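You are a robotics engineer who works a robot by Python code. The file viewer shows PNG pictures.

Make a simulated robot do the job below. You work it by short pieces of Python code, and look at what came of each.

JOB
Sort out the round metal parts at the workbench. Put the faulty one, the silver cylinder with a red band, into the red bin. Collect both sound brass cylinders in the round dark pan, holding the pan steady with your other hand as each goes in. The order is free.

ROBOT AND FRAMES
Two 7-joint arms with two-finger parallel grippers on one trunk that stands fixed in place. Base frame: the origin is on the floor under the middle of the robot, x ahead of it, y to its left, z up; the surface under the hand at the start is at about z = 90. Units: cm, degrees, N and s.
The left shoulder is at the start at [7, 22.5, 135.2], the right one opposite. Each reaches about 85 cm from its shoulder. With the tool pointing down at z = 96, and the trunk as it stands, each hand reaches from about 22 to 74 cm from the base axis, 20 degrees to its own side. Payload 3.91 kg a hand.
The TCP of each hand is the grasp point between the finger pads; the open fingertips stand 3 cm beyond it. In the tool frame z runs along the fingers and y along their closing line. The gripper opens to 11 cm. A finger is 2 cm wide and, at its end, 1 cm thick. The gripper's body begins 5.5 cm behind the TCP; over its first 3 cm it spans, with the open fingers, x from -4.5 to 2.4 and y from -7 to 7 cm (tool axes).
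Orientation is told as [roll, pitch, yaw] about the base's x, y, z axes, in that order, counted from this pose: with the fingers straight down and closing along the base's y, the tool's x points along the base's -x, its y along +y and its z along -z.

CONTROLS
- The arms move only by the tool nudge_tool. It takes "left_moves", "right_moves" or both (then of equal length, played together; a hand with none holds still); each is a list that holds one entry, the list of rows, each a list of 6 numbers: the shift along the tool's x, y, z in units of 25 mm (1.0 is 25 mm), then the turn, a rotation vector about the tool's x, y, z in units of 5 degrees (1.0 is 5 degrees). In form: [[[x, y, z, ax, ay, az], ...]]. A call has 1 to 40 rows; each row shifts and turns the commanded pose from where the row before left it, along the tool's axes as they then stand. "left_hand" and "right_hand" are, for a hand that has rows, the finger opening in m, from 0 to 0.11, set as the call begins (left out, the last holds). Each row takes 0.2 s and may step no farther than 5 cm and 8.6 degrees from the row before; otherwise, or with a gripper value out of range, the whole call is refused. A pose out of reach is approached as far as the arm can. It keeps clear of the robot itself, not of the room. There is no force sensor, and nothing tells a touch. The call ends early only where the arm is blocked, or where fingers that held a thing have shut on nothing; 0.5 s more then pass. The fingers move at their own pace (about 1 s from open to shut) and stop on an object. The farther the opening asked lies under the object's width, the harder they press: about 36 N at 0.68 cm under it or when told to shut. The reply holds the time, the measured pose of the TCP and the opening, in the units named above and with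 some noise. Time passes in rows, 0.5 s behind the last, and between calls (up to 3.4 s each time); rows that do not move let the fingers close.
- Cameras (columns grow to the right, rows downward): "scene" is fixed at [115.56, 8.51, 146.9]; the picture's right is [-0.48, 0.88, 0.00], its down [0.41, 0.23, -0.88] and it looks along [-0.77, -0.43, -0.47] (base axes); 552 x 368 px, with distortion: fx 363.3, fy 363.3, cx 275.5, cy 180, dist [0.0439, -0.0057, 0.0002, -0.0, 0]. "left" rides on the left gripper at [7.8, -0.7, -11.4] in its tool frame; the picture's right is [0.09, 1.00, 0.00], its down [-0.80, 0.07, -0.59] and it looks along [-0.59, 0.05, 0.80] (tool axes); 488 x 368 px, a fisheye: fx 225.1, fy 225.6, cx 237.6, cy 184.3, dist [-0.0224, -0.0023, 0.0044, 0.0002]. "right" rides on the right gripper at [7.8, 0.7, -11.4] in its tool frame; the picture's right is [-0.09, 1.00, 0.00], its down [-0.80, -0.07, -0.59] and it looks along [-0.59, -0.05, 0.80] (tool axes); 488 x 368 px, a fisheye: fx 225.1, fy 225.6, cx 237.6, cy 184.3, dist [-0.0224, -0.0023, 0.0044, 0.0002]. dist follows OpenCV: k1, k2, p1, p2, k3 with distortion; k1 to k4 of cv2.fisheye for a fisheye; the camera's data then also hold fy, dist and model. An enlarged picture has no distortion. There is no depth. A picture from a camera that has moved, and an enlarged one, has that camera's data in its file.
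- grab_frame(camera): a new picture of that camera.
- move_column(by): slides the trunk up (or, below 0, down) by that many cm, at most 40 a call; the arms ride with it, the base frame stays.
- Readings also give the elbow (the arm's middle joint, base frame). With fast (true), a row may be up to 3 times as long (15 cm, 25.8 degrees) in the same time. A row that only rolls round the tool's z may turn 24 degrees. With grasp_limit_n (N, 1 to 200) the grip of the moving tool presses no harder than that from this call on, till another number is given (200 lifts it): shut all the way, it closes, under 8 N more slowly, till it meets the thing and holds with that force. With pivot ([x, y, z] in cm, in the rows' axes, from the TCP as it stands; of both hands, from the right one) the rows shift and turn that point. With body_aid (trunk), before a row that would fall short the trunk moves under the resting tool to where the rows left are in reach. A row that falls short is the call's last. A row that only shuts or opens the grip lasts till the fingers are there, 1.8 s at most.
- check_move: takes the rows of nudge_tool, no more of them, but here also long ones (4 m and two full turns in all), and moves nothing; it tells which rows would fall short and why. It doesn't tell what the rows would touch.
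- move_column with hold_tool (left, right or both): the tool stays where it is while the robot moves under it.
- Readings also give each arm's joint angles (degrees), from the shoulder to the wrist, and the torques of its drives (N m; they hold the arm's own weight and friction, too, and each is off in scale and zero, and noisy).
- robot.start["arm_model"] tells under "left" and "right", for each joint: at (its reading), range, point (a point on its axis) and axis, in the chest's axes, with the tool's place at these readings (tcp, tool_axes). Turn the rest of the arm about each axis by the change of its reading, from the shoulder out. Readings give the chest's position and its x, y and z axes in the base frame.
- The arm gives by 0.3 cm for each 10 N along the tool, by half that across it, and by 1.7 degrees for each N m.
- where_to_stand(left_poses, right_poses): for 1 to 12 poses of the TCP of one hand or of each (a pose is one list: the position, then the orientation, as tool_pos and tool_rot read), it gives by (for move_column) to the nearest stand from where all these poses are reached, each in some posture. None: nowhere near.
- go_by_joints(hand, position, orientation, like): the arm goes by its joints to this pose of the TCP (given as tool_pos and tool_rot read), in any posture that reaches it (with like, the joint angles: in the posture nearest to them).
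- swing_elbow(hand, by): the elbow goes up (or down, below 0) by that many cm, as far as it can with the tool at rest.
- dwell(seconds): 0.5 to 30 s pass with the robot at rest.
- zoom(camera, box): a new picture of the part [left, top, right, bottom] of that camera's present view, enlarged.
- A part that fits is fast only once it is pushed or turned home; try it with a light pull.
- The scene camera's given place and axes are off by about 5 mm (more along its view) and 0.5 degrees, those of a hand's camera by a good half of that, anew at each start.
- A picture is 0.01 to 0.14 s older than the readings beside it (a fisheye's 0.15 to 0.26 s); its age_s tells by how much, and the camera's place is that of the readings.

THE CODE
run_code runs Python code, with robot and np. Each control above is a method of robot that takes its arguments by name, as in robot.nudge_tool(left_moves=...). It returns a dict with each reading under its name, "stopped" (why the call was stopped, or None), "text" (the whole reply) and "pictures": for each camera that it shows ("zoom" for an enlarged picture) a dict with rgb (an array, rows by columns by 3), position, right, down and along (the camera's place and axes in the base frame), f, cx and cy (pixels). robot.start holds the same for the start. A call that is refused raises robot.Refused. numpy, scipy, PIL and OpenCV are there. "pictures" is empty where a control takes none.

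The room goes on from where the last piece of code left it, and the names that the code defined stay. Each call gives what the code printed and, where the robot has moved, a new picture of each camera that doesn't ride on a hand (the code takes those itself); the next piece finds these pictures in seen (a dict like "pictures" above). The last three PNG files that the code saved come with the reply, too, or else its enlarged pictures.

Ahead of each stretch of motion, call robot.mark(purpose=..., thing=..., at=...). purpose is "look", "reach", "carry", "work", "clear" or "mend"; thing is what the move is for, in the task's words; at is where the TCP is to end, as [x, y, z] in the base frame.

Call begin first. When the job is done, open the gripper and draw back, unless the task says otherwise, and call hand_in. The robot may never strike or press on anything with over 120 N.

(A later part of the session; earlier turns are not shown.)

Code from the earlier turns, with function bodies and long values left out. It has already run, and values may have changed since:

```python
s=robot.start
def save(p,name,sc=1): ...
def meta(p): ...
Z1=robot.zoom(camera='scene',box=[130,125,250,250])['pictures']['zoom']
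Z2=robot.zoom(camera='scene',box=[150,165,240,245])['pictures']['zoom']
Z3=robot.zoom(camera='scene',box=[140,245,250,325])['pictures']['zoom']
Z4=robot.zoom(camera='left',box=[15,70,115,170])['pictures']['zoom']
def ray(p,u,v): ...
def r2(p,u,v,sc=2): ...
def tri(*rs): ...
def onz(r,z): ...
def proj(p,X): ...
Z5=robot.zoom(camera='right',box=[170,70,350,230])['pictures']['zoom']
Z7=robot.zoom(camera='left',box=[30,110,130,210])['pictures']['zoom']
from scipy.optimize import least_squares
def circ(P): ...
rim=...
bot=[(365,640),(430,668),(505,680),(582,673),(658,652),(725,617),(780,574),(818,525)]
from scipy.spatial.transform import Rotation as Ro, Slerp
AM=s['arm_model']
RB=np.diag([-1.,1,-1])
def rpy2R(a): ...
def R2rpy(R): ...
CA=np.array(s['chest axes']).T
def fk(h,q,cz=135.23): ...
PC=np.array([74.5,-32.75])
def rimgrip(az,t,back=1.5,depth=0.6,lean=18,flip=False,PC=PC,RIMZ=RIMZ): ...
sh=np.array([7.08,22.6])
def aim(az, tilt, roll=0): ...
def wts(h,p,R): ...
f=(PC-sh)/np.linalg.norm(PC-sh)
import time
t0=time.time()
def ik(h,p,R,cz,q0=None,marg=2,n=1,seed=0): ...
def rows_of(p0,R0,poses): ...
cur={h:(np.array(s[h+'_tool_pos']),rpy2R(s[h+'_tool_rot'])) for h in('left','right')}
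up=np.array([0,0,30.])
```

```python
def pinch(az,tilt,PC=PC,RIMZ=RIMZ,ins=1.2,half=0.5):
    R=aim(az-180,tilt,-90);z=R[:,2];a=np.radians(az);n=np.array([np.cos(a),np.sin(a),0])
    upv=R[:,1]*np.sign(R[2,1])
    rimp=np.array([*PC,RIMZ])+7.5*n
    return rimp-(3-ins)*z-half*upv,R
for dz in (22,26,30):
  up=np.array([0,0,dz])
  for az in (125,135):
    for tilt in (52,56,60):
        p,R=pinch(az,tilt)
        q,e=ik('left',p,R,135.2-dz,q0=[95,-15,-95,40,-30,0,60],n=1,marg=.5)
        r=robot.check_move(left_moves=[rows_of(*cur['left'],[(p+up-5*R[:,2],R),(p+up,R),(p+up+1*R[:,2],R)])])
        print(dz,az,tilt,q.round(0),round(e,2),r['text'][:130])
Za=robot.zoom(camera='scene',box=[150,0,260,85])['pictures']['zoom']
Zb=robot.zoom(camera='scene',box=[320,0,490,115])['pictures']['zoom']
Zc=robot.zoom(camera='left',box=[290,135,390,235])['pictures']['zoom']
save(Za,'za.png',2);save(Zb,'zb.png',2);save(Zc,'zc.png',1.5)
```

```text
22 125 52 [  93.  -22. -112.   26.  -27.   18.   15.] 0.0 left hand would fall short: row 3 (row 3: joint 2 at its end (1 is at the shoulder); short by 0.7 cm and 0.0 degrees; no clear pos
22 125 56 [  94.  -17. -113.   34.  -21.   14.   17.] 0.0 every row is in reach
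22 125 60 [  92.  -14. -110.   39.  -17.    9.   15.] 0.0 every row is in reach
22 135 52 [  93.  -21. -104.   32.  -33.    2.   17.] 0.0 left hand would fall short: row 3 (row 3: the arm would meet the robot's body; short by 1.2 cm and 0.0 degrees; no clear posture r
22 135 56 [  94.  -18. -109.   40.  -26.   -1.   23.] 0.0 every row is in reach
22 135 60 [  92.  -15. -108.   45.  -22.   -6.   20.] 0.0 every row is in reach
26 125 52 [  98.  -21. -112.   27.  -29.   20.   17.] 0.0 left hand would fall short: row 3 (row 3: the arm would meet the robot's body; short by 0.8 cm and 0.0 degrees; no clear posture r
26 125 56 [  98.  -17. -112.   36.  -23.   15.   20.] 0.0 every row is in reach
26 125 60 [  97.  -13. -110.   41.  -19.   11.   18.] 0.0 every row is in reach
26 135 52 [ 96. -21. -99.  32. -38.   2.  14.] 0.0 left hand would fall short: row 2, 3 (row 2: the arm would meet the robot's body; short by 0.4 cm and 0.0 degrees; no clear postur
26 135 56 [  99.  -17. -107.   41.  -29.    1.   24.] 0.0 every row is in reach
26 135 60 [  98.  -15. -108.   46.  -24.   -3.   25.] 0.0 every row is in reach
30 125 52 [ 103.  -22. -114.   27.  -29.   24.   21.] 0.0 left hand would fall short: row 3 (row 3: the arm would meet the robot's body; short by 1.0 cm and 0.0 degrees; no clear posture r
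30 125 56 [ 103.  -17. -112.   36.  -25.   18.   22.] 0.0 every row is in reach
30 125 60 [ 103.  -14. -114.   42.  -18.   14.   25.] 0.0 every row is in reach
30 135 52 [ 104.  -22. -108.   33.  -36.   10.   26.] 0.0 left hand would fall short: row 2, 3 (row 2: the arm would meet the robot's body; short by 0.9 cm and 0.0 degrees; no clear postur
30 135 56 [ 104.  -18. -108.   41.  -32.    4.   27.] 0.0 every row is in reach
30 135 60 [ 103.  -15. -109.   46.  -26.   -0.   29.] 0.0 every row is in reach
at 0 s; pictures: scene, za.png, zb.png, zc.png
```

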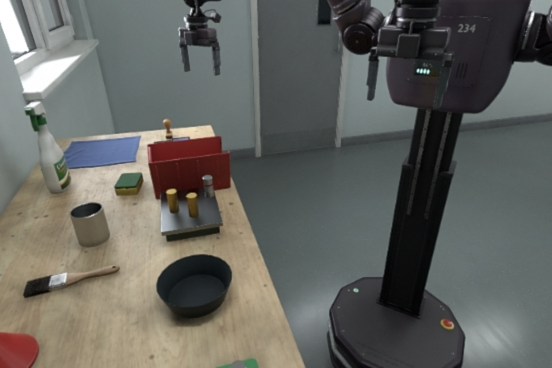

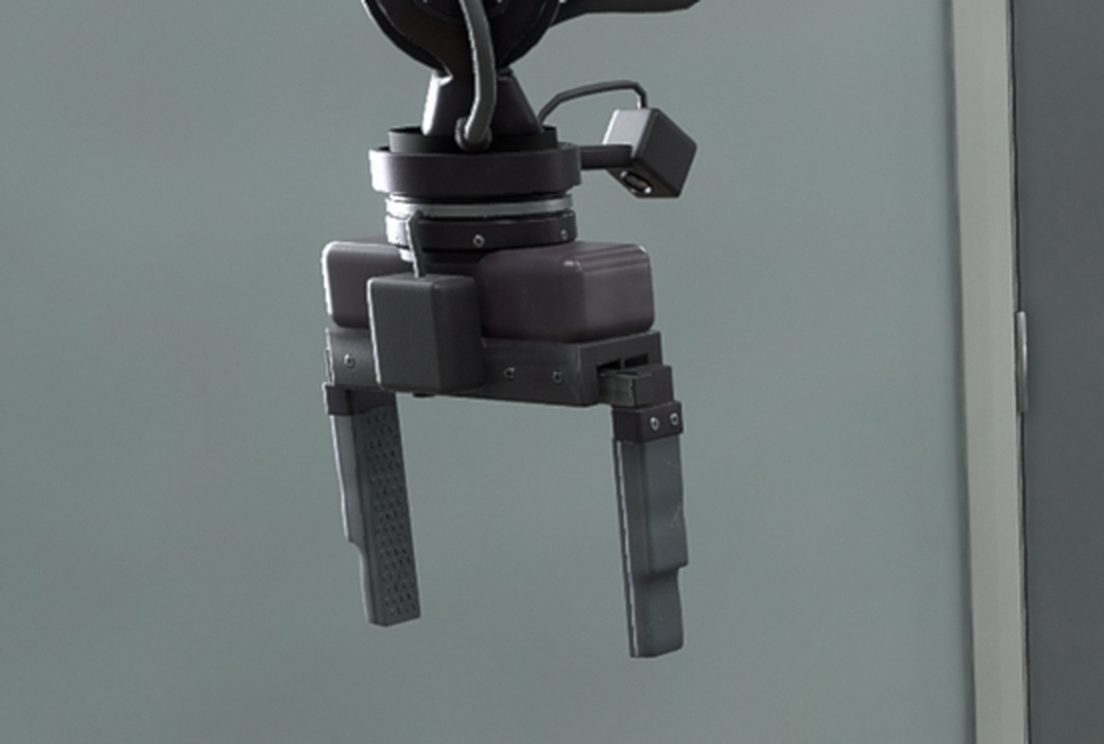

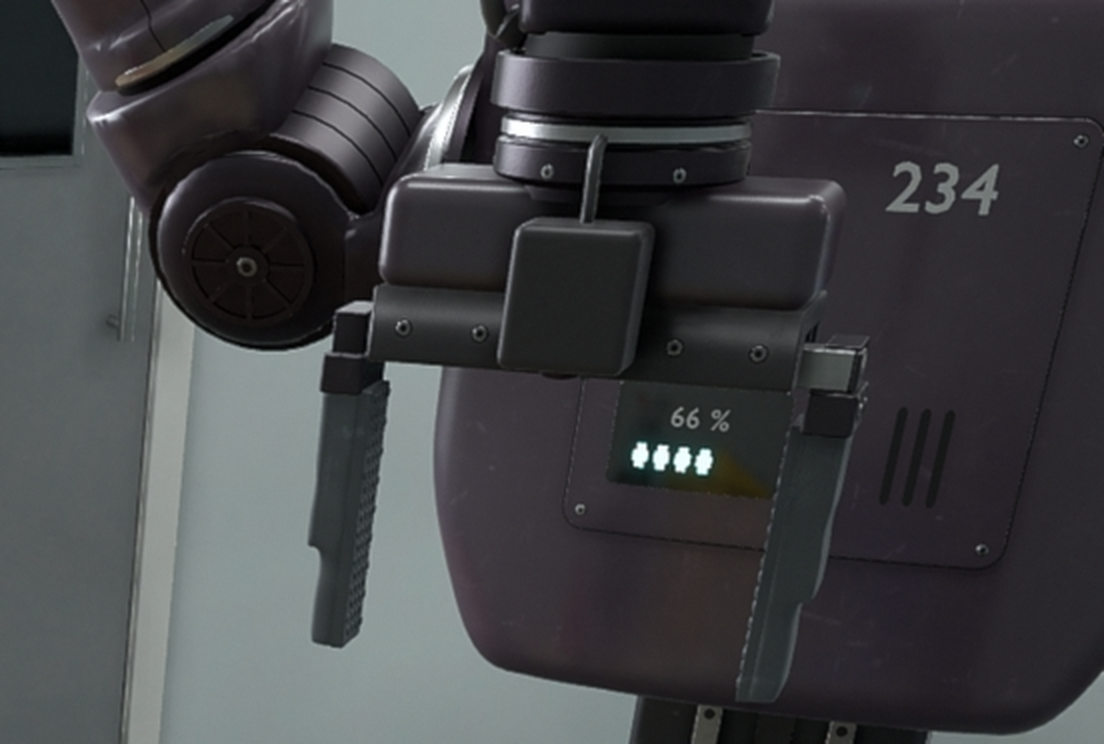

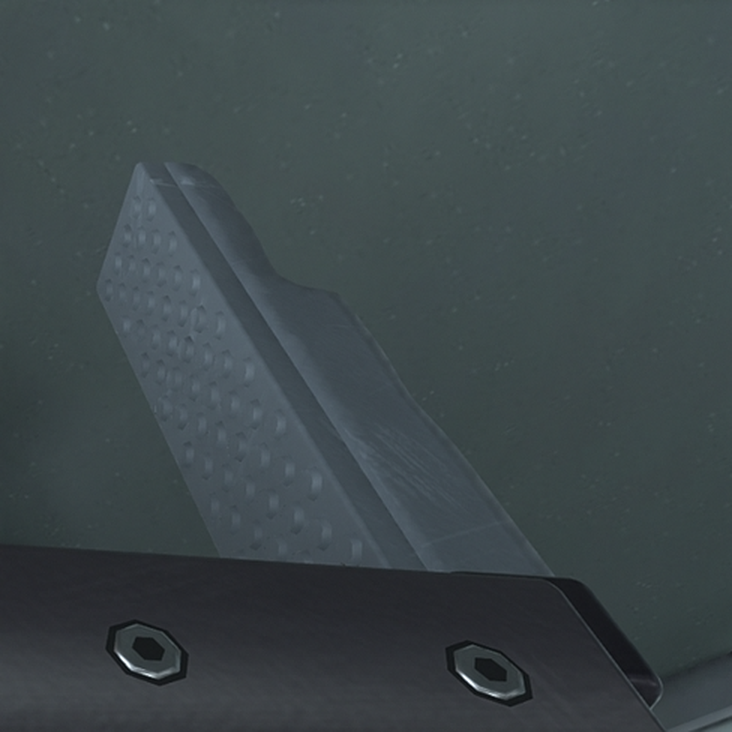

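```python
from scipy.interpolate import BSpline
last=dict(s)
def pose(h): return np.array(last[h+'_tool_pos'],float),rpy2R(last[h+'_tool_rot'])
def dense(p0,R0,wps,blend=4.0):
    # wps: list of (p,R[,blend]); corners rounded; returns dense positions and rotations
    P=[np.array(p0,float)]+[np.array(w[0],float) for w in wps];Rs=Ro.from_matrix([R0]+[w[1] for w in wps])
    n=len(P)-1;sl=Slerp(np.arange(n+1),Rs);Q=[np.r_[p,i] for i,p in enumerate(P)]
    out=[Q[0]];
    def line(a,b): return [a+(b-a)*t for t in np.linspace(0,1,60)[1:]]
    for i in range(1,n):
        b=wps[i-1][2] if len(wps[i-1])>2 else blend
        l0=np.linalg.norm(P[i]-P[i-1]);l1=np.linalg.norm(P[i+1]-P[i])
        a=Q[i]+(Q[i-1]-Q[i])*min(.5,b/max(l0,1e-6));c=Q[i]+(Q[i+1]-Q[i])*min(.5,b/max(l1,1e-6))
        out+=line(out[-1],a);out+=[(1-t)**2*a+2*t*(1-t)*Q[i]+t*t*c for t in np.linspace(0,1,40)[1:]]
    out+=line(out[-1],Q[-1]);out=np.array(out)
    return out,sl
def traj(p0,R0,wps,v=3.5,w=8.0,n=None,ramp=3,blend=4.0):
    D,sl=dense(p0,R0,wps,blend);Rs=sl(np.clip(D[:,3],0,len(wps)))
    ds=np.maximum(np.linalg.norm(np.diff(D[:,:3],axis=0),axis=1)/v,np.degrees((Rs[:-1].inv()*Rs[1:]).magnitude())/w)+1e-9
    S=np.r_[0,np.cumsum(ds)]
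    def prof(n): 
        k=np.arange(n);return np.minimum(1,np.minimum((k+.7)/ramp,(n-k-.5)/ramp))
    if n is None:
        n=2
        while prof(n).sum()<S[-1]:n+=1
    c=np.cumsum(prof(n));c=c/c[-1]*S[-1]
    X=np.stack([np.interp(c,S,D[:,k]) for k in range(4)],1)
    return [(x[:3],sl(min(x[3],len(wps))).as_matrix()) for x in X]
def show(r):
    global last
    last={**last,**{k:v for k,v in r.items() if k not in('pictures',)}}
    print('t',r.get('time_s'),'stopped',r.get('stopped'),'chest z',last['chest position'][2])
    for h in('left','right'): print(' ',h,last[h+'_tool_pos'],last[h+'_tool_rot'],last[h+'_grip_width'],last[h+'_joint angles'],last[h+'_joint torques'])
def go(h,wps,hand=None,check=False,extra={},**kw):
    p0,R0=pose(h);rows=rows_of(p0,R0,traj(p0,R0,wps,**kw))
    c=robot.check_move(**{h+'_moves':[rows]})['text']
    if check or 'every row' not in c: print(len(rows),'rows:',c);return None
    a={h+'_moves':[rows],**extra}
    if hand is not None:a[h+'_hand']=hand
    r=robot.nudge_tool(**a);show(r);return r
def grip(h,wd,n=1,**kw):
    r=robot.nudge_tool(**{h+'_moves':[[[0]*6]*n],h+'_hand':wd},**kw);show(r);return r
U=np.array([.709,.705,0]);V=np.array([.705,-.709,0]);EZ=np.array([0,0,1.])
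SIL=np.array([46.3,-51.4,100.3]);BA=np.array([56.17,-48.37,100.35]);BB=np.array([57.1,-54.26,100.35])
Rs_=rpy2R([0,0,-135]);BIN=-19.8*U+72*V
print(BIN)
p0,R0=pose('right')
seq=[((p0+SIL+8*EZ)/2+2*EZ,rpy2R([0,0,-70])),(SIL+6*EZ,Rs_),(SIL-.8*EZ,Rs_),(SIL+11*EZ,Rs_),(BIN+111.3*EZ,Rs_),(BIN+96*EZ,Rs_),(BIN+110*EZ,Rs_)]
print(robot.check_move(right_moves=[rows_of(p0,R0,seq)])['text'])
up=22*EZ
for tilt in (30,35,40):
    Rp=aim(55,tilt,180);Rq=aim(35,tilt,180)
    P1=np.r_[PC,96]+2.6*U+.5*V;P2=np.r_[PC,96]-2.6*U+.5*V
    seq2=[(BIN+110*EZ+up,Rs_),(BA+6*EZ+up,Rp),(BA-.8*EZ+up,Rp),(BA+6*EZ+up,Rp),(P1+8*EZ+up,Rq),(P1+up,Rq),(P1+8*EZ+up,Rq),(BB+6*EZ+up,Rq),(BB-.8*EZ+up,Rq),(P2+8*EZ+up,Rq),(P2+up,Rq)]
    print(tilt,robot.check_move(right_moves=[rows_of(p0,R0,seq+seq2)])['text'])
q=s['right_joint angles']
for p,R in seq+seq2:
    q,e=ik('right',p,R,135.2,q0=q);print(p.round(1),q.round(0),round(e,2),fk('right',q)[2][3].round(0))
```

```text
[ 36.7218 -65.007    0.    ]
right hand would fall short: row 1, 2, 3, 4, 5, 6, 7 (row 1: joint 1, 7 at its end (1 is at the shoulder); short by 1.4 cm and 6.0 degrees; another posture of the arm reaches the last pose; with body_aid the robot looks for a place from which the rows are in reach)
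30 right hand would fall short: row 1, 2, 3, 4, 5, 6, 7, 8, 9, 10, 11, 12, 13, 14, 15, 16, 17, 18 (row 1: joint 1, 7 at its end (1 is at the shoulder); short by 1.4 cm and 6.0 degrees; another posture of the arm reaches the last pose; with body_aid the robot looks for a place from which the rows are in reach)
35 right hand would fall short: row 1, 2, 3, 4, 5, 6, 7, 8, 9, 10, 11, 12, 13, 14, 15, 16, 17, 18 (row 1: joint 1, 7 at its end (1 is at the shoulder); short by 1.4 cm and 6.0 degrees; another posture of the arm reaches the last pose; with body_aid the robot looks for a place from which the rows are in reach)
40 right hand would fall short: row 1, 2, 3, 4, 5, 6, 7, 8, 9, 10, 11, 12, 13, 14, 15, 16, 17, 18 (row 1: joint 1, 7 at its end (1 is at the shoulder); short by 1.4 cm and 6.0 degrees; another posture of the arm reaches the last pose; with body_aid the robot looks for a place from which the rows are in reach)
[ 34.5 -60.4 118.6] [168.  40. 145.  91. -39.  50. 170.] 1.45 [ 13. -43. 157.]
[ 46.3 -51.4 106.3] [168.  68. 145.  73. -50.  63. 170.] 26.2 [ 11. -51. 145.]
[ 46.3 -51.4  99.5] [168. 110. 145. 112.  25. -70. 170.] 20.33 [  6. -50. 124.]
[ 46.3 -51.4 111.3] [168. 100. 145. 132.  82. -98. 116.] 21.09 [  7. -52. 129.]
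[ 36.7 -65.  111.3] [ 168.   93.  145.  116.   82. -113.  103.] 22.3 [  8. -52. 132.]
[ 36.7 -65.   96. ] [ 168.  112.  145.  105.   82. -104.   97.] 21.14 [  6. -50. 123.]
[ 36.7 -65.  110. ] [ 168.   95.  145.  115.   82. -113.  102.] 22.06 [  8. -52. 131.]
[ 36.7 -65.  132. ] [ 168.   69.  145.  124.   82. -113.  114.] 28.89 [ 11. -51. 144.]
[ 56.2 -48.4 128.4] [168.  84. 145. 139.  67. -56. 170.] 31.36 [  9. -52. 137.]
[ 56.2 -48.4 121.6] [168.  93. 145. 132.  57. -52. 170.] 29.59 [  8. -52. 132.]
[ 56.2 -48.4 128.4] [168.  84. 145. 139.  67. -56. 170.] 31.36 [  9. -52. 137.]
[ 76.7 -31.3 126. ] [168. 118. 145. 134.  54. -34. 170.] 36.95 [  6. -48. 120.]
[ 76.7 -31.3 118. ] [168. 125. 145. 128.  48. -32. 170.] 34.73 [  5. -46. 117.]
[ 76.7 -31.3 126. ] [168. 118. 145. 134.  54. -34. 170.] 36.95 [  6. -48. 120.]
[ 57.1 -54.3 128.4] [168.  85. 145. 135.  78. -62. 170.] 30.78 [  9. -52. 137.]
[ 57.1 -54.3 121.6] [168.  94. 145. 129.  69. -59. 170.] 29.18 [  8. -52. 132.]
[ 73.  -34.9 126. ] [168. 110. 145. 135.  58. -38. 170.] 34.65 [  6. -50. 124.]
[ 73.  -34.9 118. ] [168. 118. 145. 128.  51. -36. 170.] 32.45 [  6. -48. 120.]
at 0 s; pictures: scene
```

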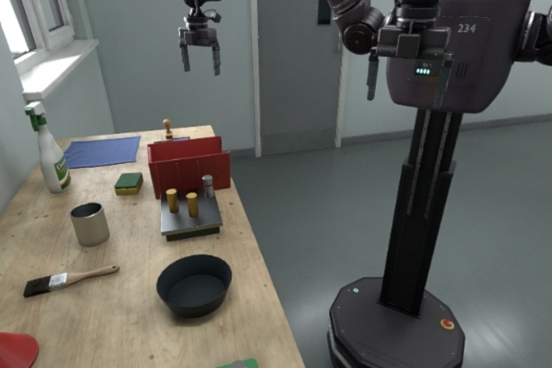

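```python
Rs_=rpy2R([0,0,45])
seq=[(SIL+11*EZ,Rs_),(SIL-.8*EZ,Rs_),(SIL+11*EZ,Rs_),(BIN+111.3*EZ,Rs_),(BIN+96*EZ,Rs_),(BIN+110*EZ,Rs_)]
print(robot.check_move(right_moves=[rows_of(p0,R0,seq)])['text'])
for dz in (22,26):
 up=dz*EZ
 for tilt in (25,30,35):
    Rp=aim(55,tilt);Rq=aim(30,tilt);Rb=aim(20,tilt-10)
    P1=np.r_[PC,96]+2.6*U+.5*V;P2=np.r_[PC,96]-2.6*U+.5*V
    seq2=[(BIN+110*EZ+up,Rs_),(BA+6*EZ+up,Rp),(BA-.8*EZ+up,Rp),(BA+6*EZ+up,Rp),(P1+8*EZ+up,Rq),(P1+up,Rq),(P1+8*EZ+up,Rq),(BB+6*EZ+up,Rb),(BB-.8*EZ+up,Rb),(P2+8*EZ+up,Rb),(P2+up,Rb)]
    print(dz,tilt,robot.check_move(right_moves=[rows_of(p0,R0,seq+seq2)])['text'])
q=s['right_joint angles']
for p,R in seq+seq2:
    q,e=ik('right',p,R,135.2,q0=q);print(p.round(1),q.round(0),round(e,2),fk('right',q)[2][3].round(0))
```

```text
every row is in reach
22 25 right hand would fall short: row 11, 12, 13, 14, 16, 17 (row 11: joint 3, 7 at its end (1 is at the shoulder); short by 13.3 cm and 12.0 degrees; another posture of the arm reaches the last pose; with body_aid the robot looks for a place from which the rows are in reach)
22 30 right hand would fall short: row 11, 12, 13, 14, 16, 17 (row 11: joint 3, 7 at its end (1 is at the shoulder); short by 11.2 cm and 10.0 degrees; another posture of the arm reaches the last pose; with body_aid the robot looks for a place from which the rows are in reach)
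22 35 right hand would fall short: row 11, 12, 13, 14, 16, 17 (row 11: joint 3, 7 at its end (1 is at the shoulder); short by 8.9 cm and 8.0 degrees; another posture of the arm reaches the last pose; with body_aid the robot looks for a place from which the rows are in reach)
26 25 right hand would fall short: row 11, 12, 13, 14, 16, 17 (row 11: joint 3, 7 at its end (1 is at the shoulder); short by 18.0 cm and 17.0 degrees; another posture of the arm reaches the last pose; with body_aid the robot looks for a place from which the rows are in reach)
26 30 right hand would fall short: row 11, 12, 13, 14, 16, 17 (row 11: joint 3, 7 at its end (1 is at the shoulder); short by 14.6 cm and 13.0 degrees; another posture of the arm reaches the last pose; with body_aid the robot looks for a place from which the rows are in reach)
26 35 right hand would fall short: row 10, 11, 12, 13, 14, 16, 17 (row 10: joint 3, 5 at its end (1 is at the shoulder); short by 1.1 cm and 0.0 degrees; another posture of the arm reaches the last pose; with body_aid the robot looks for a place from which the rows are in reach)
[ 46.3 -51.4 111.3] [126.   9. 130.  88.  44.  37. 125.] 0.0 [ 31. -29. 152.]
[ 46.3 -51.4  99.5] [110.  13. 136.  81.  42.  26. 127.] 0.0 [ 35. -31. 144.]
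[ 46.3 -51.4 111.3] [118.   5. 120.  85.  59.  31. 134.] 0.0 [ 34. -27. 148.]
[ 36.7 -65.  111.3] [118.  26. 112.  75.  62.  33. 121.] 0.0 [ 30. -37. 147.]
[ 36.7 -65.   96. ] [ 95.  33. 126.  64.  56.  20. 124.] 0.0 [ 32. -40. 136.]
[ 36.7 -65.  110. ] [105.  25. 103.  69.  77.  19. 130.] 0.0 [ 33. -37. 142.]
[ 36.7 -65.  136. ] [152.  30. 113.  56.  76.  74. 141.] 0.0 [ 20. -39. 157.]
[ 56.2 -48.4 132.4] [139.  34. 145.  51.  82.  54. 156.] 0.63 [ 24. -40. 153.]
[ 56.2 -48.4 125.6] [132.  34. 143.  55.  79.  47. 148.] 0.0 [ 26. -40. 150.]
[ 56.2 -48.4 132.4] [139.  34. 145.  51.  82.  54. 156.] 0.63 [ 24. -40. 153.]
[ 76.7 -31.3 130. ] [127.   3. 145.  56.  53.  20. 170.] 5.18 [ 32. -25. 152.]
[ 76.7 -31.3 122. ] [119.   3. 145.  55.  52.  15. 170.] 4.15 [ 34. -25. 148.]
[ 76.7 -31.3 130. ] [127.   3. 145.  56.  53.  20. 170.] 5.18 [ 32. -25. 152.]
[ 57.1 -54.3 132.4] [142.  25. 135.  58.  62.  50. 170.] 0.0 [ 25. -37. 155.]
[ 57.1 -54.3 125.6] [136.  23. 133.  64.  59.  39. 164.] 0.0 [ 27. -36. 154.]
[ 73.  -34.9 130. ] [132.   2. 145.  64.  46.  30. 170.] 5.54 [ 30. -24. 154.]
[ 73.  -34.9 122. ] [125.   2. 145.  64.  46.  24. 170.] 4.64 [ 33. -25. 151.]
at 0 s; pictures: scene
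```

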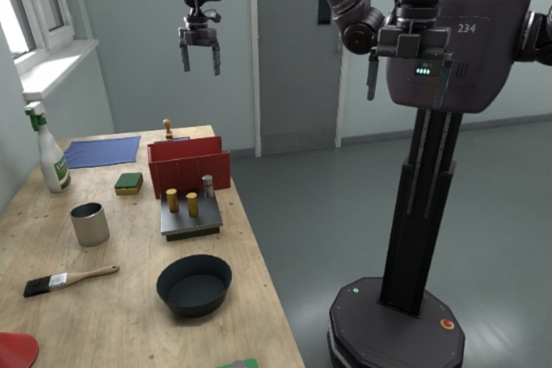

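```python
Rs_=rpy2R([0,0,150]);Rbin=rpy2R([0,0,225])
seq=[(SIL+9*EZ,Rs_),(SIL-.8*EZ,Rs_),(SIL+11*EZ,Rs_),(BIN+111.3*EZ,Rbin),(BIN+96*EZ,Rbin),(BIN+110*EZ,Rbin)]
print(robot.check_move(right_moves=[rows_of(p0,R0,seq)])['text'])
for dz in (20,22,26):
 up=dz*EZ
 for tilt in (25,30,35):
    Rp=aim(55,tilt,180);Rq=aim(35,tilt,180);Rb=aim(35,tilt,180)
    P1=np.r_[PC,96]+2.6*U+.5*V;P2=np.r_[PC,96]-2.6*U+.5*V
    seq2=[(BIN+110*EZ+up,Rbin),(BA+6*EZ+up,Rp),(BA-.8*EZ+up,Rp),(BA+6*EZ+up,Rp),(P1+8*EZ+up,Rq),(P1+up,Rq),(P1+8*EZ+up,Rq),(BB+6*EZ+up,Rb),(BB-.8*EZ+up,Rb),(P2+8*EZ+up,Rb),(P2+up,Rb)]
    print(dz,tilt,robot.check_move(right_moves=[rows_of(p0,R0,seq+seq2)])['text'])
q=s['right_joint angles']
for p,R in seq+seq2:
    q,e=ik('right',p,R,135.2,q0=q);print(p.round(1),q.round(0),round(e,2),fk('right',q)[2][3].round(0))
```

```text
every row is in reach
20 25 right hand would fall short: row 11, 12, 13, 14, 16, 17 (row 11: joint 3 at its end (1 is at the shoulder); short by 10.0 cm and 8.0 degrees; another posture of the arm reaches the last pose; with body_aid the robot looks for a place from which the rows are in reach)
20 30 right hand would fall short: row 11, 12, 13, 14 (row 11: joint 3 at its end (1 is at the shoulder); short by 6.8 cm and 5.0 degrees; another posture of the arm reaches the last pose; with body_aid the robot looks for a place from which the rows are in reach)
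20 35 right hand would fall short: row 11, 12, 13 (row 11: joint 3 at its end (1 is at the shoulder); short by 3.3 cm and 2.0 degrees; another posture of the arm reaches the last pose; with body_aid the robot looks for a place from which the rows are in reach)
22 25 right hand would fall short: row 11, 12, 13, 14, 16, 17 (row 11: joint 3, 5 at its end (1 is at the shoulder); short by 12.1 cm and 9.0 degrees; another posture of the arm reaches the last pose; with body_aid the robot looks for a place from which the rows are in reach)
22 30 right hand would fall short: row 11, 12, 13, 14 (row 11: joint 3 at its end (1 is at the shoulder); short by 8.6 cm and 6.0 degrees; another posture of the arm reaches the last pose; with body_aid the robot looks for a place from which the rows are in reach)
22 35 right hand would fall short: row 11, 12, 13 (row 11: joint 3 at its end (1 is at the shoulder); short by 4.4 cm and 3.0 degrees; another posture of the arm reaches the last pose; with body_aid the robot looks for a place from which the rows are in reach)
26 25 right hand would fall short: row 11, 12, 13, 14, 16, 17 (row 11: joint 3, 5 at its end (1 is at the shoulder); short by 20.2 cm and 15.0 degrees; another posture of the arm reaches the last pose; with body_aid the robot looks for a place from which the rows are in reach)
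26 30 right hand would fall short: row 11, 12, 13, 14, 16 (row 11: joint 3, 5 at its end (1 is at the shoulder); short by 14.6 cm and 11.0 degrees; another posture of the arm reaches the last pose; with body_aid the robot looks for a place from which the rows are in reach)
26 35 right hand would fall short: row 8, 11, 12, 13, 14 (row 8: joint 3, 5 at its end (1 is at the shoulder); short by 1.1 cm and 2.0 degrees; another posture of the arm reaches the last pose; with body_aid the robot looks for a place from which the rows are in reach)
[ 46.3 -51.4 109.3] [117.   6. 124.  85.  55.  30.  27.] 0.0 [ 34. -27. 148.]
[ 46.3 -51.4  99.5] [105.  10. 129.  79.  51.  21.  28.] 0.0 [ 36. -29. 142.]
[ 46.3 -51.4 111.3] [112.   3. 113.  83.  68.  25.  34.] 0.0 [ 35. -26. 146.]
[ 36.7 -65.  111.3] [104.  24.  99.  69.  81.  17. -48.] 0.0 [ 33. -37. 141.]
[ 36.7 -65.   96. ] [ 83.  28. 112.  58.  71.   5. -43.] 0.0 [ 32. -38. 132.]
[ 36.7 -65.  110. ] [100.  24.  98.  68.  82.  13. -47.] 0.0 [ 33. -37. 140.]
[ 36.7 -65.  136. ] [151.  31. 112.  54.  80.  74. -35.] 0.0 [ 20. -39. 157.]
[ 56.2 -48.4 132.4] [139.  34. 145.  51.  82.  54. -24.] 0.62 [ 24. -40. 153.]
[ 56.2 -48.4 125.6] [133.  34. 143.  55.  79.  47. -32.] 0.0 [ 26. -40. 151.]
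[ 56.2 -48.4 132.4] [139.  34. 145.  51.  82.  54. -24.] 0.62 [ 24. -40. 153.]
[ 76.7 -31.3 130. ] [110.  15. 145.  16.  71.  30.  20.] 1.55 [ 35. -31. 144.]
[ 76.7 -31.3 122. ] [102.  15. 145.  14.  68.  26.  17.] 0.64 [ 35. -31. 140.]
[ 76.7 -31.3 130. ] [110.  15. 145.  16.  71.  30.  20.] 1.55 [ 35. -31. 144.]
[ 57.1 -54.3 132.4] [135.  36. 137.  42.  82.  44.  -9.] 0.0 [ 25. -41. 151.]
[ 57.1 -54.3 125.6] [133.  34. 137.  55.  71.  39. -24.] 0.0 [ 26. -40. 151.]
[ 73.  -34.9 130. ] [112.  19. 145.  17.  77.  32.  18.] 0.24 [ 34. -33. 144.]
[ 73.  -34.9 122. ] [110.  13. 138.  33.  70.  20.   7.] 0.0 [ 35. -30. 144.]
at 0 s; pictures: scene
```

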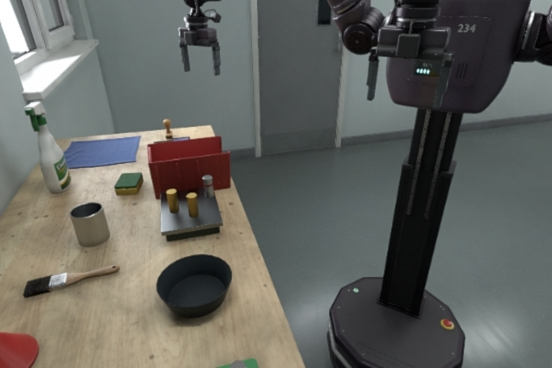

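```python
for dz in (14,17,20):
  up=dz*EZ
  for tilt in (54,56,58):
    p,R=pinch(125,tilt)
    r=robot.check_move(left_moves=[rows_of(*cur['left'],[(p+up-5*R[:,2],R),(p+up,R),(p+up+.5*R[:,2],R),(p+up+1*R[:,2],R)])])
    print('L',dz,tilt,r['text'][:110])
for dz in (18,22):
 up=dz*EZ
 for tilt in (35,40,45):
  for az in (20,35):
    Rp=aim(55,tilt,180);Rq=aim(az,tilt,180);Rb=aim(az,tilt,180)
    P1=np.r_[PC,96]+2.6*U+.5*V;P2=np.r_[PC,96]-2.*U+.5*V
    seq2=[(BIN+110*EZ+up,Rbin),(BA+6*EZ+up,Rp),(BA-.8*EZ+up,Rp),(BA+4*EZ+up,Rp),(P1+7*EZ+up,Rq),(P1+up,Rq),(P1+7*EZ+up,Rq),(BB+6*EZ+up,Rb),(BB-.8*EZ+up,Rb),(P2+7*EZ+up,Rb),(P2+up,Rb)]
    print(dz,tilt,az,robot.check_move(right_moves=[rows_of(p0,R0,seq+seq2)])['text'][:140])
```

```text
L 14 54 left hand would fall short: row 3, 4 (row 3: joint 2 at its end (1 is at the shoulder); short by 0.8 cm and 0.
L 14 56 left hand would fall short: row 3, 4 (row 3: the arm would meet the robot's body; short by 0.4 cm and 0.0 degr
L 14 58 left hand would fall short: row 4 (row 4: the arm would meet the robot's body; short by 0.5 cm and 0.0 degrees
L 17 54 left hand would fall short: row 4 (row 4: joint 2 at its end (1 is at the shoulder); short by 0.7 cm and 0.0 d
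L 17 56 every row is in reach
L 17 58 every row is in reach
L 20 54 left hand would fall short: row 4 (row 4: the arm would meet the robot's body; short by 0.3 cm and 0.0 degrees
L 20 56 every row is in reach
L 20 58 every row is in reach
18 35 20 every row is in reach
18 35 35 right hand would fall short: row 11, 12, 13 (row 11: joint 3 at its end (1 is at the shoulder); short by 2.0 cm and 1.0 degrees; another pos
18 40 20 every row is in reach
18 40 35 every row is in reach
18 45 20 every row is in reach
18 45 35 every row is in reach
22 35 20 every row is in reach
22 35 35 right hand would fall short: row 11, 12, 13 (row 11: joint 3 at its end (1 is at the shoulder); short by 3.4 cm and 2.0 degrees; another pos
22 40 20 every row is in reach
22 40 35 every row is in reach
22 45 20 every row is in reach
22 45 35 every row is in reach
at 0 s; pictures: scene
```

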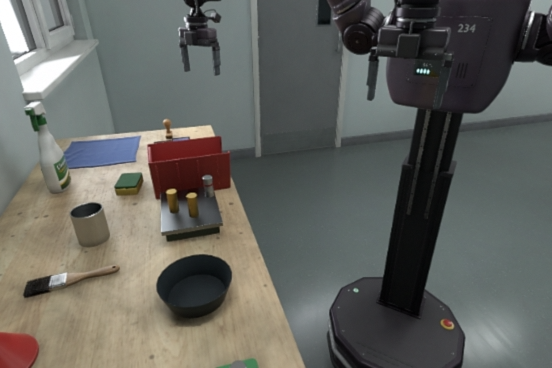

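```python
robot.mark(purpose='reach',thing='silver cylinder with a red band',at=[46.3,-51.4,99.3])
r=go('right',[(SIL+12*EZ-1.0*U,Rs_,5),(SIL+6*EZ,Rs_)],hand=0.055,w=8.4,ramp=2)
R1=robot.grab_frame(camera='right')['pictures']['right']
c=proj(R1,SIL)[0];print(c)
R1z=robot.zoom(camera='right',box=[int(c[0]-75),int(c[1]-60),int(c[0]+75),int(c[1]+90)])['pictures']['zoom']
print(proj(R1z,SIL)*2)
Zs=robot.zoom(camera='scene',box=[160,130,260,210])['pictures']['zoom']
save(R1,'r1.png',2);save(R1z,'r1z.png',2);save(Zs,'zs.png',2)
```

```text
t 5.0 stopped None chest z 135.3
  left [44.28, -3.11, 129.58] [0.1, 0.1, 0.0] 11.0 [132.6, 4.8, -104.1, 86.1, -83.8, 42.8, 168.3] [15.15, 3.55, 6.16, -5.49, 0.05, 0.16, -0.07]
  right [46.11, -51.26, 106.37] [0.1, -0.2, 150.0] 5.49 [109.9, 4.0, 119.2, 84.6, 61.1, 22.5, 30.8] [14.17, -2.13, -5.32, -2.8, -0.08, 0.18, 0.11]
[238.73544808 135.13104887]
[[491.56399882 437.38541724]]
at 5 s; pictures: scene, r1.png, r1z.png, zs.png
```

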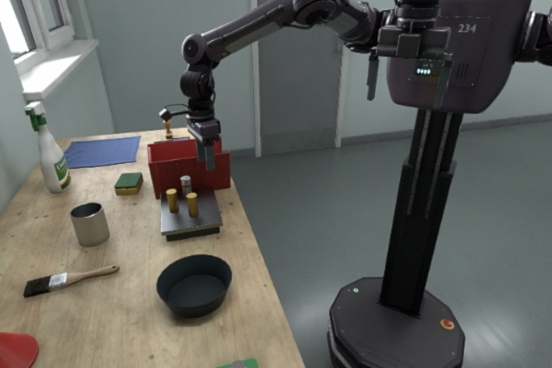

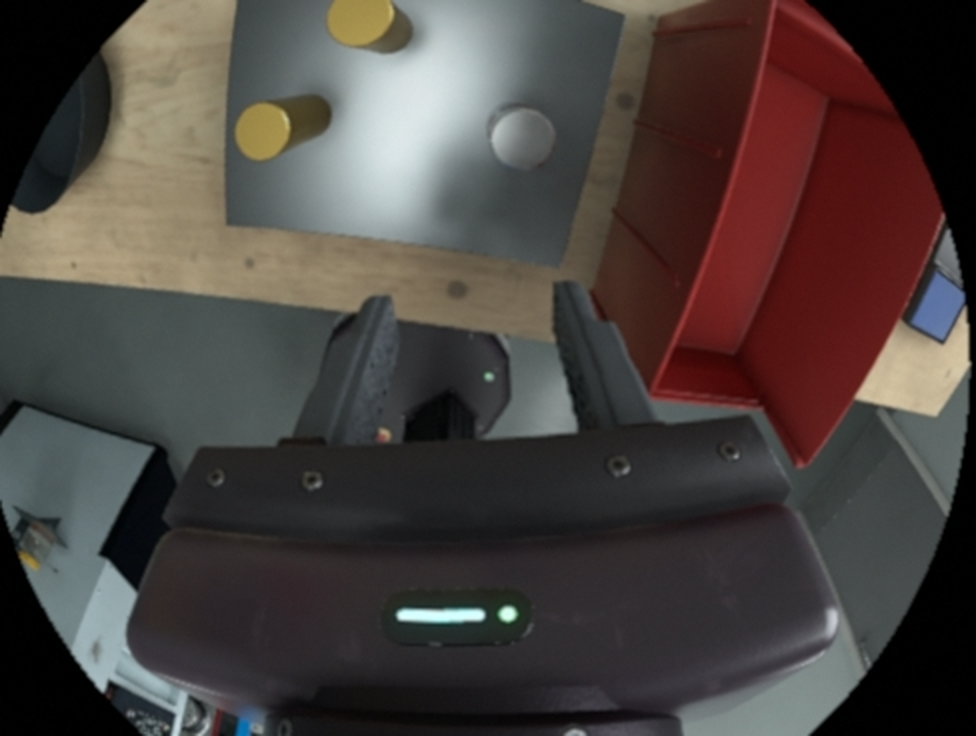

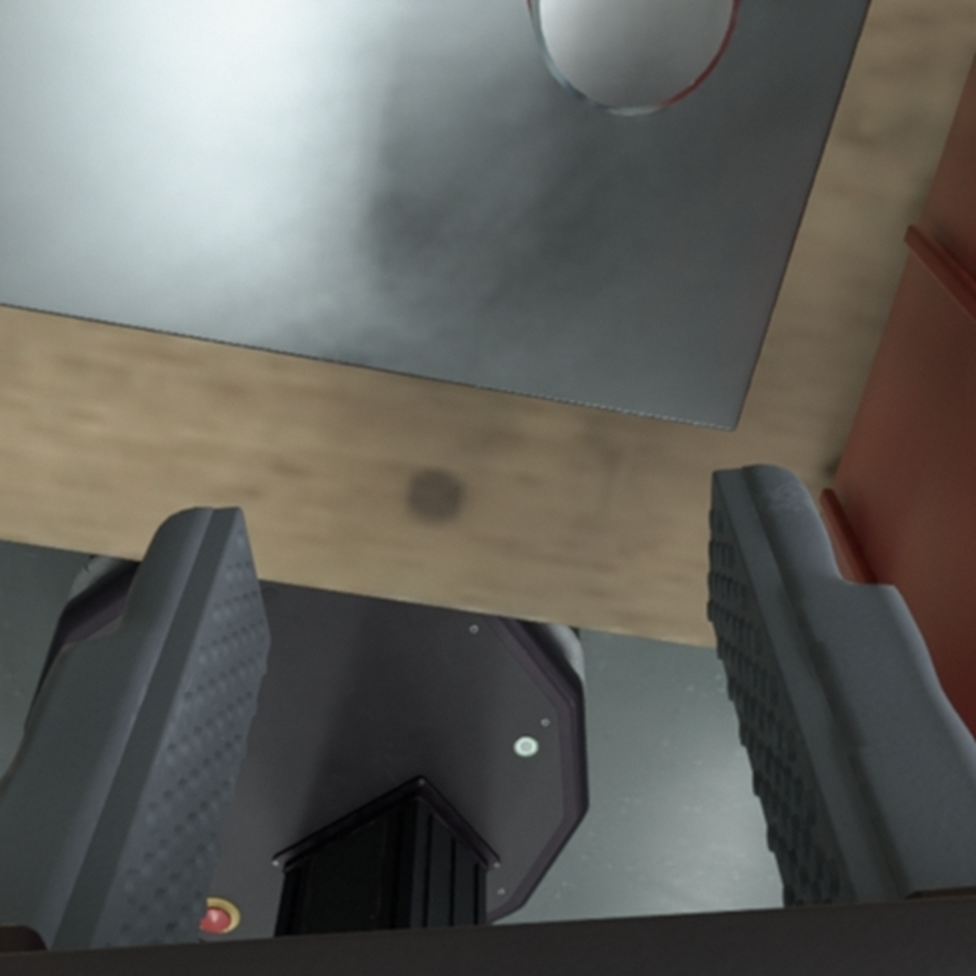

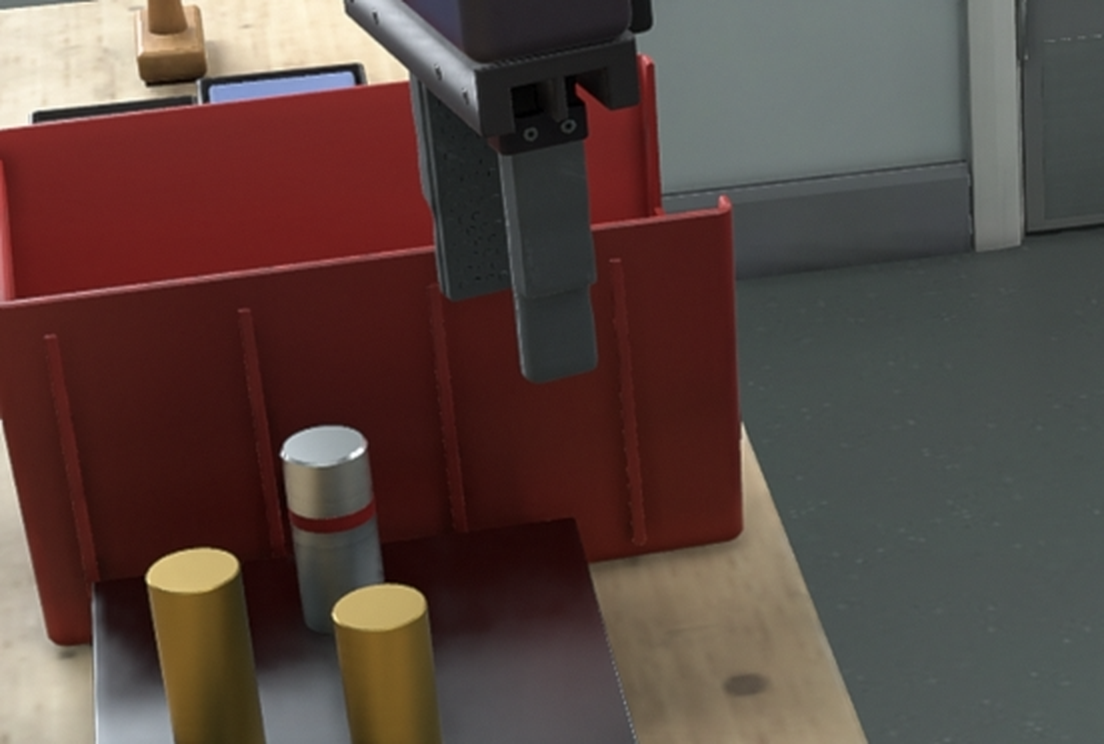

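```python
R1a=robot.zoom(camera='right',box=[105,0,325,140])['pictures']['zoom']
Zs2=robot.zoom(camera='scene',box=[150,165,240,245])['pictures']['zoom']
save(R1a,'r1a.png',2);save(Zs2,'zs2.png',2)
print('sil',tri(r2(Zs,324,445),r2(R1,523,137)))
print('A',tri(r2(Zs,380,608),r2(R1,262,130)),'B',tri(r2(Zs,193,570),r2(R1,359,20)))
print('knot',tri(r2(Z2,884,359),r2(Z4,517,684),r2(R1z,435,495)))
p,R=pose('right')
tips=[p+R@np.array([1,sy*2.745,3]) for sy in(-1,1)]
print(proj(R1z,tips)*2+.5)
print(proj(Zs,[p+R@np.array([sx,2.745,3]) for sx in(-1,1)]+[p+R@np.array([sx,-3.745,3]) for sx in(-1,1)])*2+.5)
```

```text
sil (array([ 50.02, -55.97, 100.82]), [0.08, 0.08])
A (array([ 56.56, -48.33, 100.74]), [0.11, 0.11]) B (array([ 57.38, -54.04, 100.79]), [0.06, 0.06])
knot (array([ 42.02, -47.02,  90.62]), [0.29, 0.27, 0.25])
[[264.82937403 503.54954905]
 [711.97006479 468.12243625]]
[[521.65998647 309.29342519]
 [458.70204045 324.1912141 ]
 [605.95257794 391.98723061]
 [540.58228153 408.42475562]]
at 5 s; pictures: r1a.png, zs2.png
```

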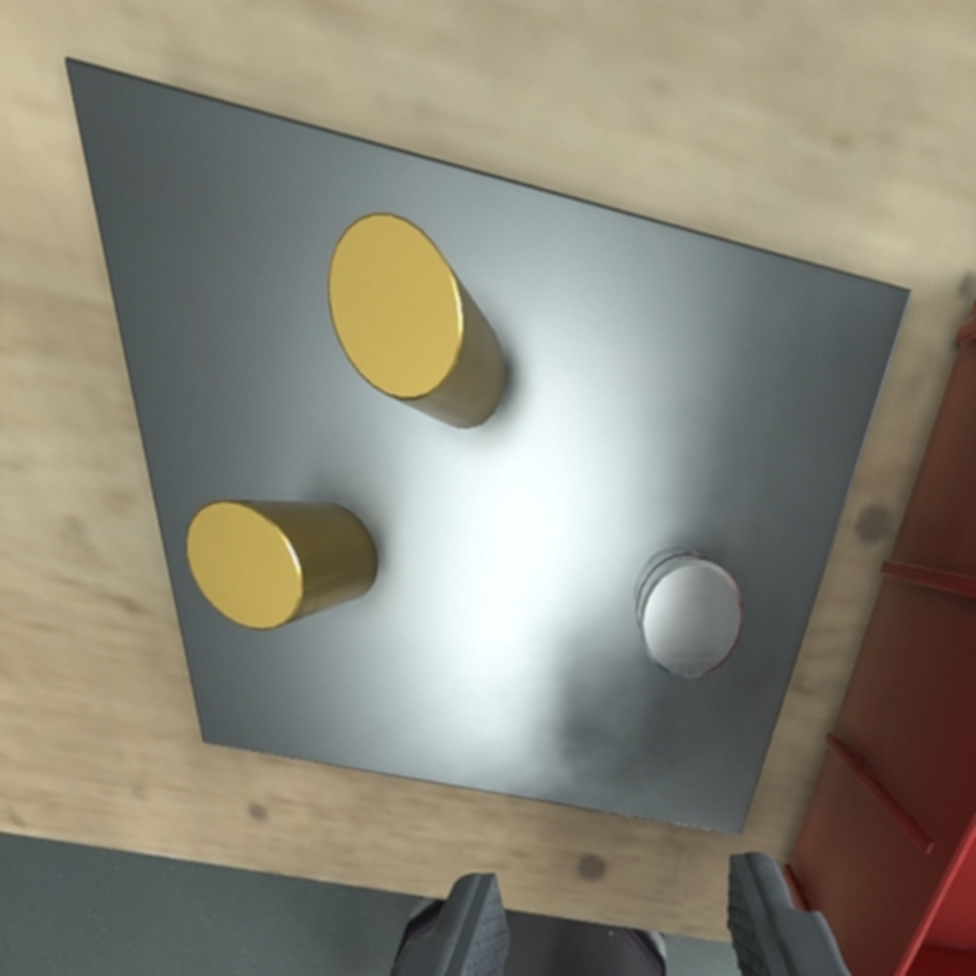

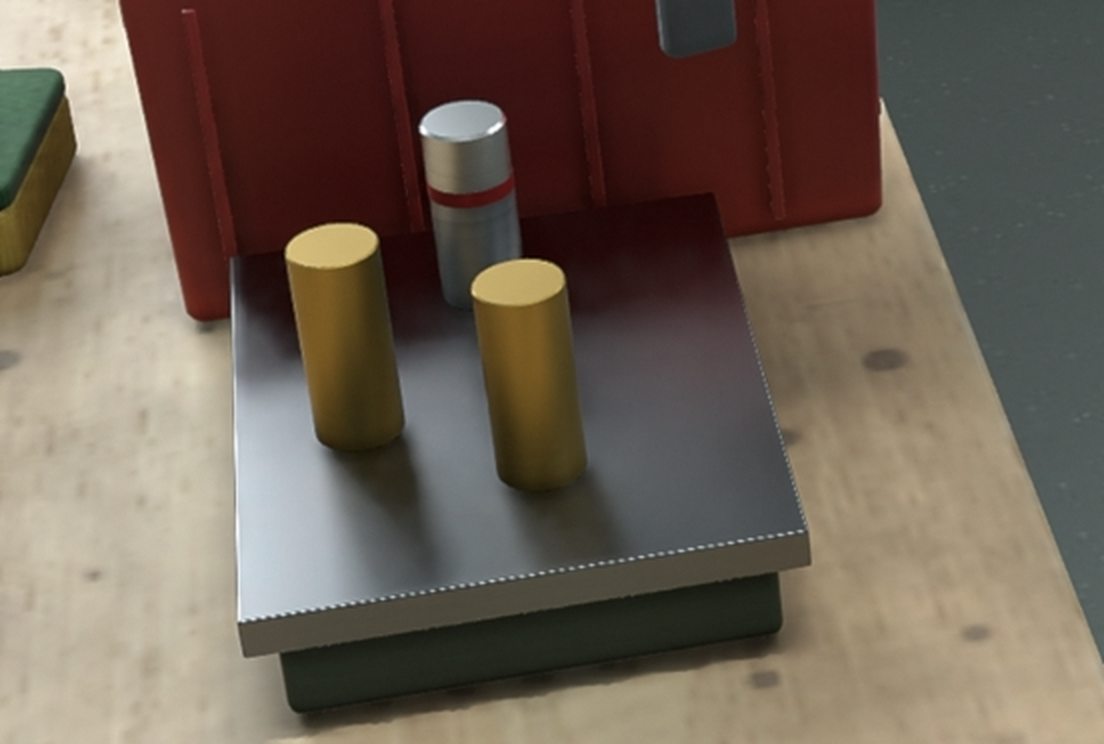

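```python
def corr(p,c):
    # c: shift (cm) and turn (deg) in the camera's own axes
    M=np.stack([p['right'],p['down'],p['along']],1);M2=M@Ro.from_rotvec(c[3:],degrees=True).as_matrix()
    q=dict(p);q['position']=p['position']+M@c[:3];q['right'],q['down'],q['along']=M2.T;return q
CI={'s':0,'l':1,'r':2}
def px(u,v,sc=2): return np.array([(u+.5)/sc-.5,(v+.5)/sc-.5])
OBS={
'c1':[('s',Z2,px(808,531)),('l',Z7,px(685,334)),('r',R1a,px(203,742))],
'c2':[('s',Z2,px(239,623)),('l',Z7,px(550,521)),('r',R1a,px(66,59))],
'c3':[('s',Z2,px(231,258)),('l',Z7,px(44,197)),('r',R1a,px(909,291))],
'c4':[('s',Zs2,px(714,193)),('l',Z4,px(383,668)),('r',R1a,px(741,832))],
'A':[('s',Z2,px(519,281)),('l',Z7,px(385,388)),('r',R1a,px(245,565))],
'B':[('s',Z2,px(332,246)),('l',Z7,px(246,398)),('r',R1a,px(396,307))],
'S':[('s',Zs2,px(462,120)),('r',R1a,px(692,616))],
'S0':[('s',Z2,px(665,113)),('l',Z7,px(142,104)),('r',Z5,px(779,748))],
'k1':[('s',Z2,px(884,359)),('l',Z7,px(494,100)),('r',R1z,px(435,495))],
'k2':[('s',Z2,px(975,632)),('l',Z7,px(791,254)),('r',R1,px(249,263))],
'k3':[('s',Z2,px(764,679)),('l',Z7,px(741,343))],
'k4':[('s',Z1,px(113,234,1)),('l',Z7,px(30,246))],
'b1':[('s',Z1,px(150,59,1)),('r',Z5,px(172,735))],
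'b2':[('s',Z1,px(365,33,1)),('r',Z5,px(557,290)),('r',R1,px(802,463))],
'b3':[('s',Z1,px(392,81,1)),('l',Z4,px(168,520)),('r',R1,px(654,392))],
}
pr1=pose('right')
TIP=[('s',Za,px(386,626),cur['right'],-1,-5.5),('s',Za,px(420,616),cur['right'],1,-5.5),('s',Za,px(631,656),cur['right'],-1,5.5),
('s',Zb,px(342,648),cur['left'],-1,-5.5),('s',Zb,px(359,628),cur['left'],1,-5.5),('s',Zb,px(736,698),cur['left'],-1,5.5),
('s',Zs,px(449,301),pr1,1,2.745),
('r',R1z,px(242,507),pr1,1,-2.745),('r',R1z,px(713,470),pr1,1,2.745),('r',R1z,px(271,640),pr1,-1,-2.745),('r',R1z,px(708,606),pr1,-1,2.745),
('r',Z5,px(718,477),cur['right'],1,5.5),('r',Z5,px(702,590),cur['right'],-1,5.5),
('l',Zc,px(138,162,1.5),cur['left'],1,5.5),('l',Zc,px(97,290,1.5),cur['left'],-1,5.5)]
def bundle():
    names=list(OBS);X0=[tri(*[ray(p,*uv) for _,p,uv in OBS[n]])[0] for n in names]
    def ang(c,p,uv,X,C):
        o,d=ray(corr(p,C[CI[c]]),*uv);e=X-o;L=np.linalg.norm(e);return np.cross(e,d)/(0.04+0.0008*L)
    def fn(x):
        C=x[:18].reshape(3,6);pad=x[18:21];X=x[21:].reshape(-1,3)
        res=[C[0]/[.5,.5,.9,.5,.5,.5],C[1]/.3,C[2]/.3,pad/[.05,.1,.1]]
        for n,Xi in zip(names,X): res+=[ang(c,p,uv,Xi,C) for c,p,uv in OBS[n]]
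        for c,p,uv,(pp,R),sx,y in TIP: res.append(ang(c,p,uv,pp+R@np.array([sx*(1+pad[0]),y+np.sign(y)*pad[1],3+pad[2]]),C))
        return np.concatenate(res)
    r=least_squares(fn,np.r_[np.zeros(21),np.ravel(X0)],loss='soft_l1')
    print('cost',r.cost.round(1),'max',np.abs(r.fun).max().round(1));print(r.x[:18].reshape(3,6).round(2),r.x[18:21].round(2))
    return r.x[:18].reshape(3,6),dict(zip(names,r.x[21:].reshape(-1,3)))
C,PT=bundle()
for k,v in PT.items():print(k,v.round(2),'u,v',(v@U).round(2),(v@V).round(2))
TZ=np.mean([PT[k][2] for k in('k1','k2','k3','k4')])
Z3c=corr(Z3,C[0])
print('bot',TZ,circ([onz(r2(Z3c,*q),TZ) for q in bot]))
for hh in (4.3,4.5,4.7): print(hh,circ([onz(r2(Z3c,*q),TZ+hh) for q in rim]))
```

```text
cost 128.2 max 40.5
[[ 0.53  0.32  0.14 -0.28 -0.27  0.35]
 [ 0.14  0.03  0.   -0.06  0.06 -0.15]
 [ 0.04  0.01  0.24  0.24  0.31 -0.17]] [-0.02  0.11 -0.03]
c1 [ 55.49 -39.84  94.09] u,v 11.26 67.37
c2 [ 66.03 -50.36  94.08] u,v 11.31 82.25
c3 [ 52.01 -64.45  94.05] u,v -8.56 82.36
c4 [ 41.46 -53.99  93.99] u,v -8.67 67.51
A [ 56.54 -48.22 100.11] u,v 6.09 74.05
B [ 57.49 -54.09 100.11] u,v 2.63 78.88
S [ 49.85 -56.09  99.98] u,v -4.2 74.92
S0 [ 46.54 -51.34  99.82] u,v -3.19 69.21
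k1 [ 42.24 -47.13  90.26] u,v -3.27 63.2
k2 [ 52.8  -36.47  90.17] u,v 11.72 63.08
k3 [ 57.34 -40.37  90.1 ] u,v 12.19 69.05
k4 [ 55.63 -71.72  90.19] u,v -11.13 90.07
b1 [ 41.47 -78.47 102.34] u,v -25.92 84.87
b2 [ 24.55 -62.8  102.27] u,v -26.87 61.83
b3 [ 34.32 -55.38 100.03] u,v -14.71 63.46
bot 90.18194298951173 (array([ 74.83, -32.48,   6.01]), np.float64(0.02))
4.3 (array([ 74.72, -32.57,   7.49]), np.float64(0.05))
4.5 (array([ 74.88, -32.41,   7.46]), np.float64(0.05))
4.7 (array([ 75.03, -32.25,   7.44]), np.float64(0.04))
at 5 s; pictures: none, as the robot has not moved
```

```python
for n in ('b3','b2','S0','c4'): print(n,tri(*[ray(corr(p,C[CI[c]]),*uv) for c,p,uv in OBS[n]]))
print(tri(*[ray(corr(p,C[CI[c]]),*uv) for c,p,uv in OBS['b3'][:2]]))
b3=OBS.pop('b3')
C,PT=bundle()
for k,v in PT.items():print(k,v.round(2),'u,v',(v@U).round(2),(v@V).round(2),tri(*[ray(corr(p,C[CI[c]]),*uv) for c,p,uv in OBS[k]])[1])
TZ=np.mean([PT[k][2] for k in('k1','k2','k3','k4')])
Z3c=corr(Z3,C[0])
print('bot',TZ,circ([onz(r2(Z3c,*q),TZ) for q in bot]))
for hh in (4.3,4.5,4.7): print(hh,circ([onz(r2(Z3c,*q),TZ+hh) for q in rim]))
R1c=corr(R1,C[2])
for q in [(654,392),(720,200),(775,3),(802,463),(880,350),(944,215)]:
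    X=onz(r2(R1c,*q),102.4);print(q,X,(X@U).round(2),(X@V).round(2))
R1b=robot.zoom(camera='right',box=[290,110,420,240])['pictures']['zoom'];save(R1b,'r1b.png',2)
```

```text
b3 (array([ 34.02, -54.42, 100.7 ]), [1.88, 0.33, 1.69])
b2 (array([ 24.55, -62.81, 102.3 ]), [0.04, 0.02, 0.04])
S0 (array([ 46.52, -51.31,  99.83]), [0.1, 0.03, 0.11])
c4 (array([ 41.48, -53.97,  93.99]), [0.05, 0.06, 0.06])
(array([ 34.42, -52.15, 102.57]), [0.07, 0.07])
cost 86.9 max 40.3
[[ 0.55  0.34  0.21 -0.25 -0.28  0.34]
 [ 0.11  0.06 -0.03  0.03  0.1  -0.16]
 [ 0.04 -0.    0.32  0.25  0.34 -0.21]] [-0.02  0.1  -0.03]
c1 [ 55.45 -39.86  94.09] u,v 11.21 67.35 [0.03, 0.02, 0.03]
c2 [ 65.97 -50.34  94.08] u,v 11.28 82.2 [0.04, 0.02, 0.02]
c3 [ 51.99 -64.4   94.08] u,v -8.54 82.31 [0.04, 0.03, 0.04]
c4 [ 41.46 -53.99  94.  ] u,v -8.67 67.5 [0.06, 0.04, 0.04]
A [ 56.49 -48.22 100.11] u,v 6.06 74.01 [0.01, 0.04, 0.04]
B [ 57.44 -54.07 100.12] u,v 2.61 78.83 [0.02, 0.04, 0.03]
S [ 49.84 -56.07 100.  ] u,v -4.19 74.89 [0.0, 0.0]
S0 [ 46.5  -51.35  99.82] u,v -3.23 69.19 [0.11, 0.03, 0.11]
k1 [ 42.22 -47.14  90.27] u,v -3.3 63.19 [0.98, 2.34, 2.31]
k2 [ 52.75 -36.49  90.16] u,v 11.68 63.06 [0.03, 0.06, 0.05]
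k3 [ 57.28 -40.37  90.1 ] u,v 12.15 69.01 [0.01, 0.01]
k4 [ 55.58 -71.71  90.2 ] u,v -11.15 90.02 [0.01, 0.01]
b1 [ 41.44 -78.43 102.35] u,v -25.91 84.83 [0.04, 0.04]
b2 [ 24.56 -62.8  102.23] u,v -26.86 61.84 [0.08, 0.01, 0.08]
bot 90.18431225416589 (array([ 74.78, -32.47,   6.01]), np.float64(0.02))
4.3 (array([ 74.67, -32.56,   7.49]), np.float64(0.04))
4.5 (array([ 74.83, -32.4 ,   7.46]), np.float64(0.05))
4.7 (array([ 74.99, -32.24,   7.43]), np.float64(0.04))
(654, 392) [ 37.71 -55.43 102.4 ] -12.34 65.89
(720, 200) [ 44.68 -61.34 102.4 ] -11.57 74.99
(775, 3) [ 50.63 -67.31 102.4 ] -11.56 83.42
(802, 463) [ 24.94 -62.71 102.4 ] -26.53 62.04
(880, 350) [ 31.3  -69.34 102.4 ] -26.69 71.23
(944, 215) [ 37.61 -75.68 102.4 ] -26.69 80.17
at 5 s; pictures: r1b.png
```

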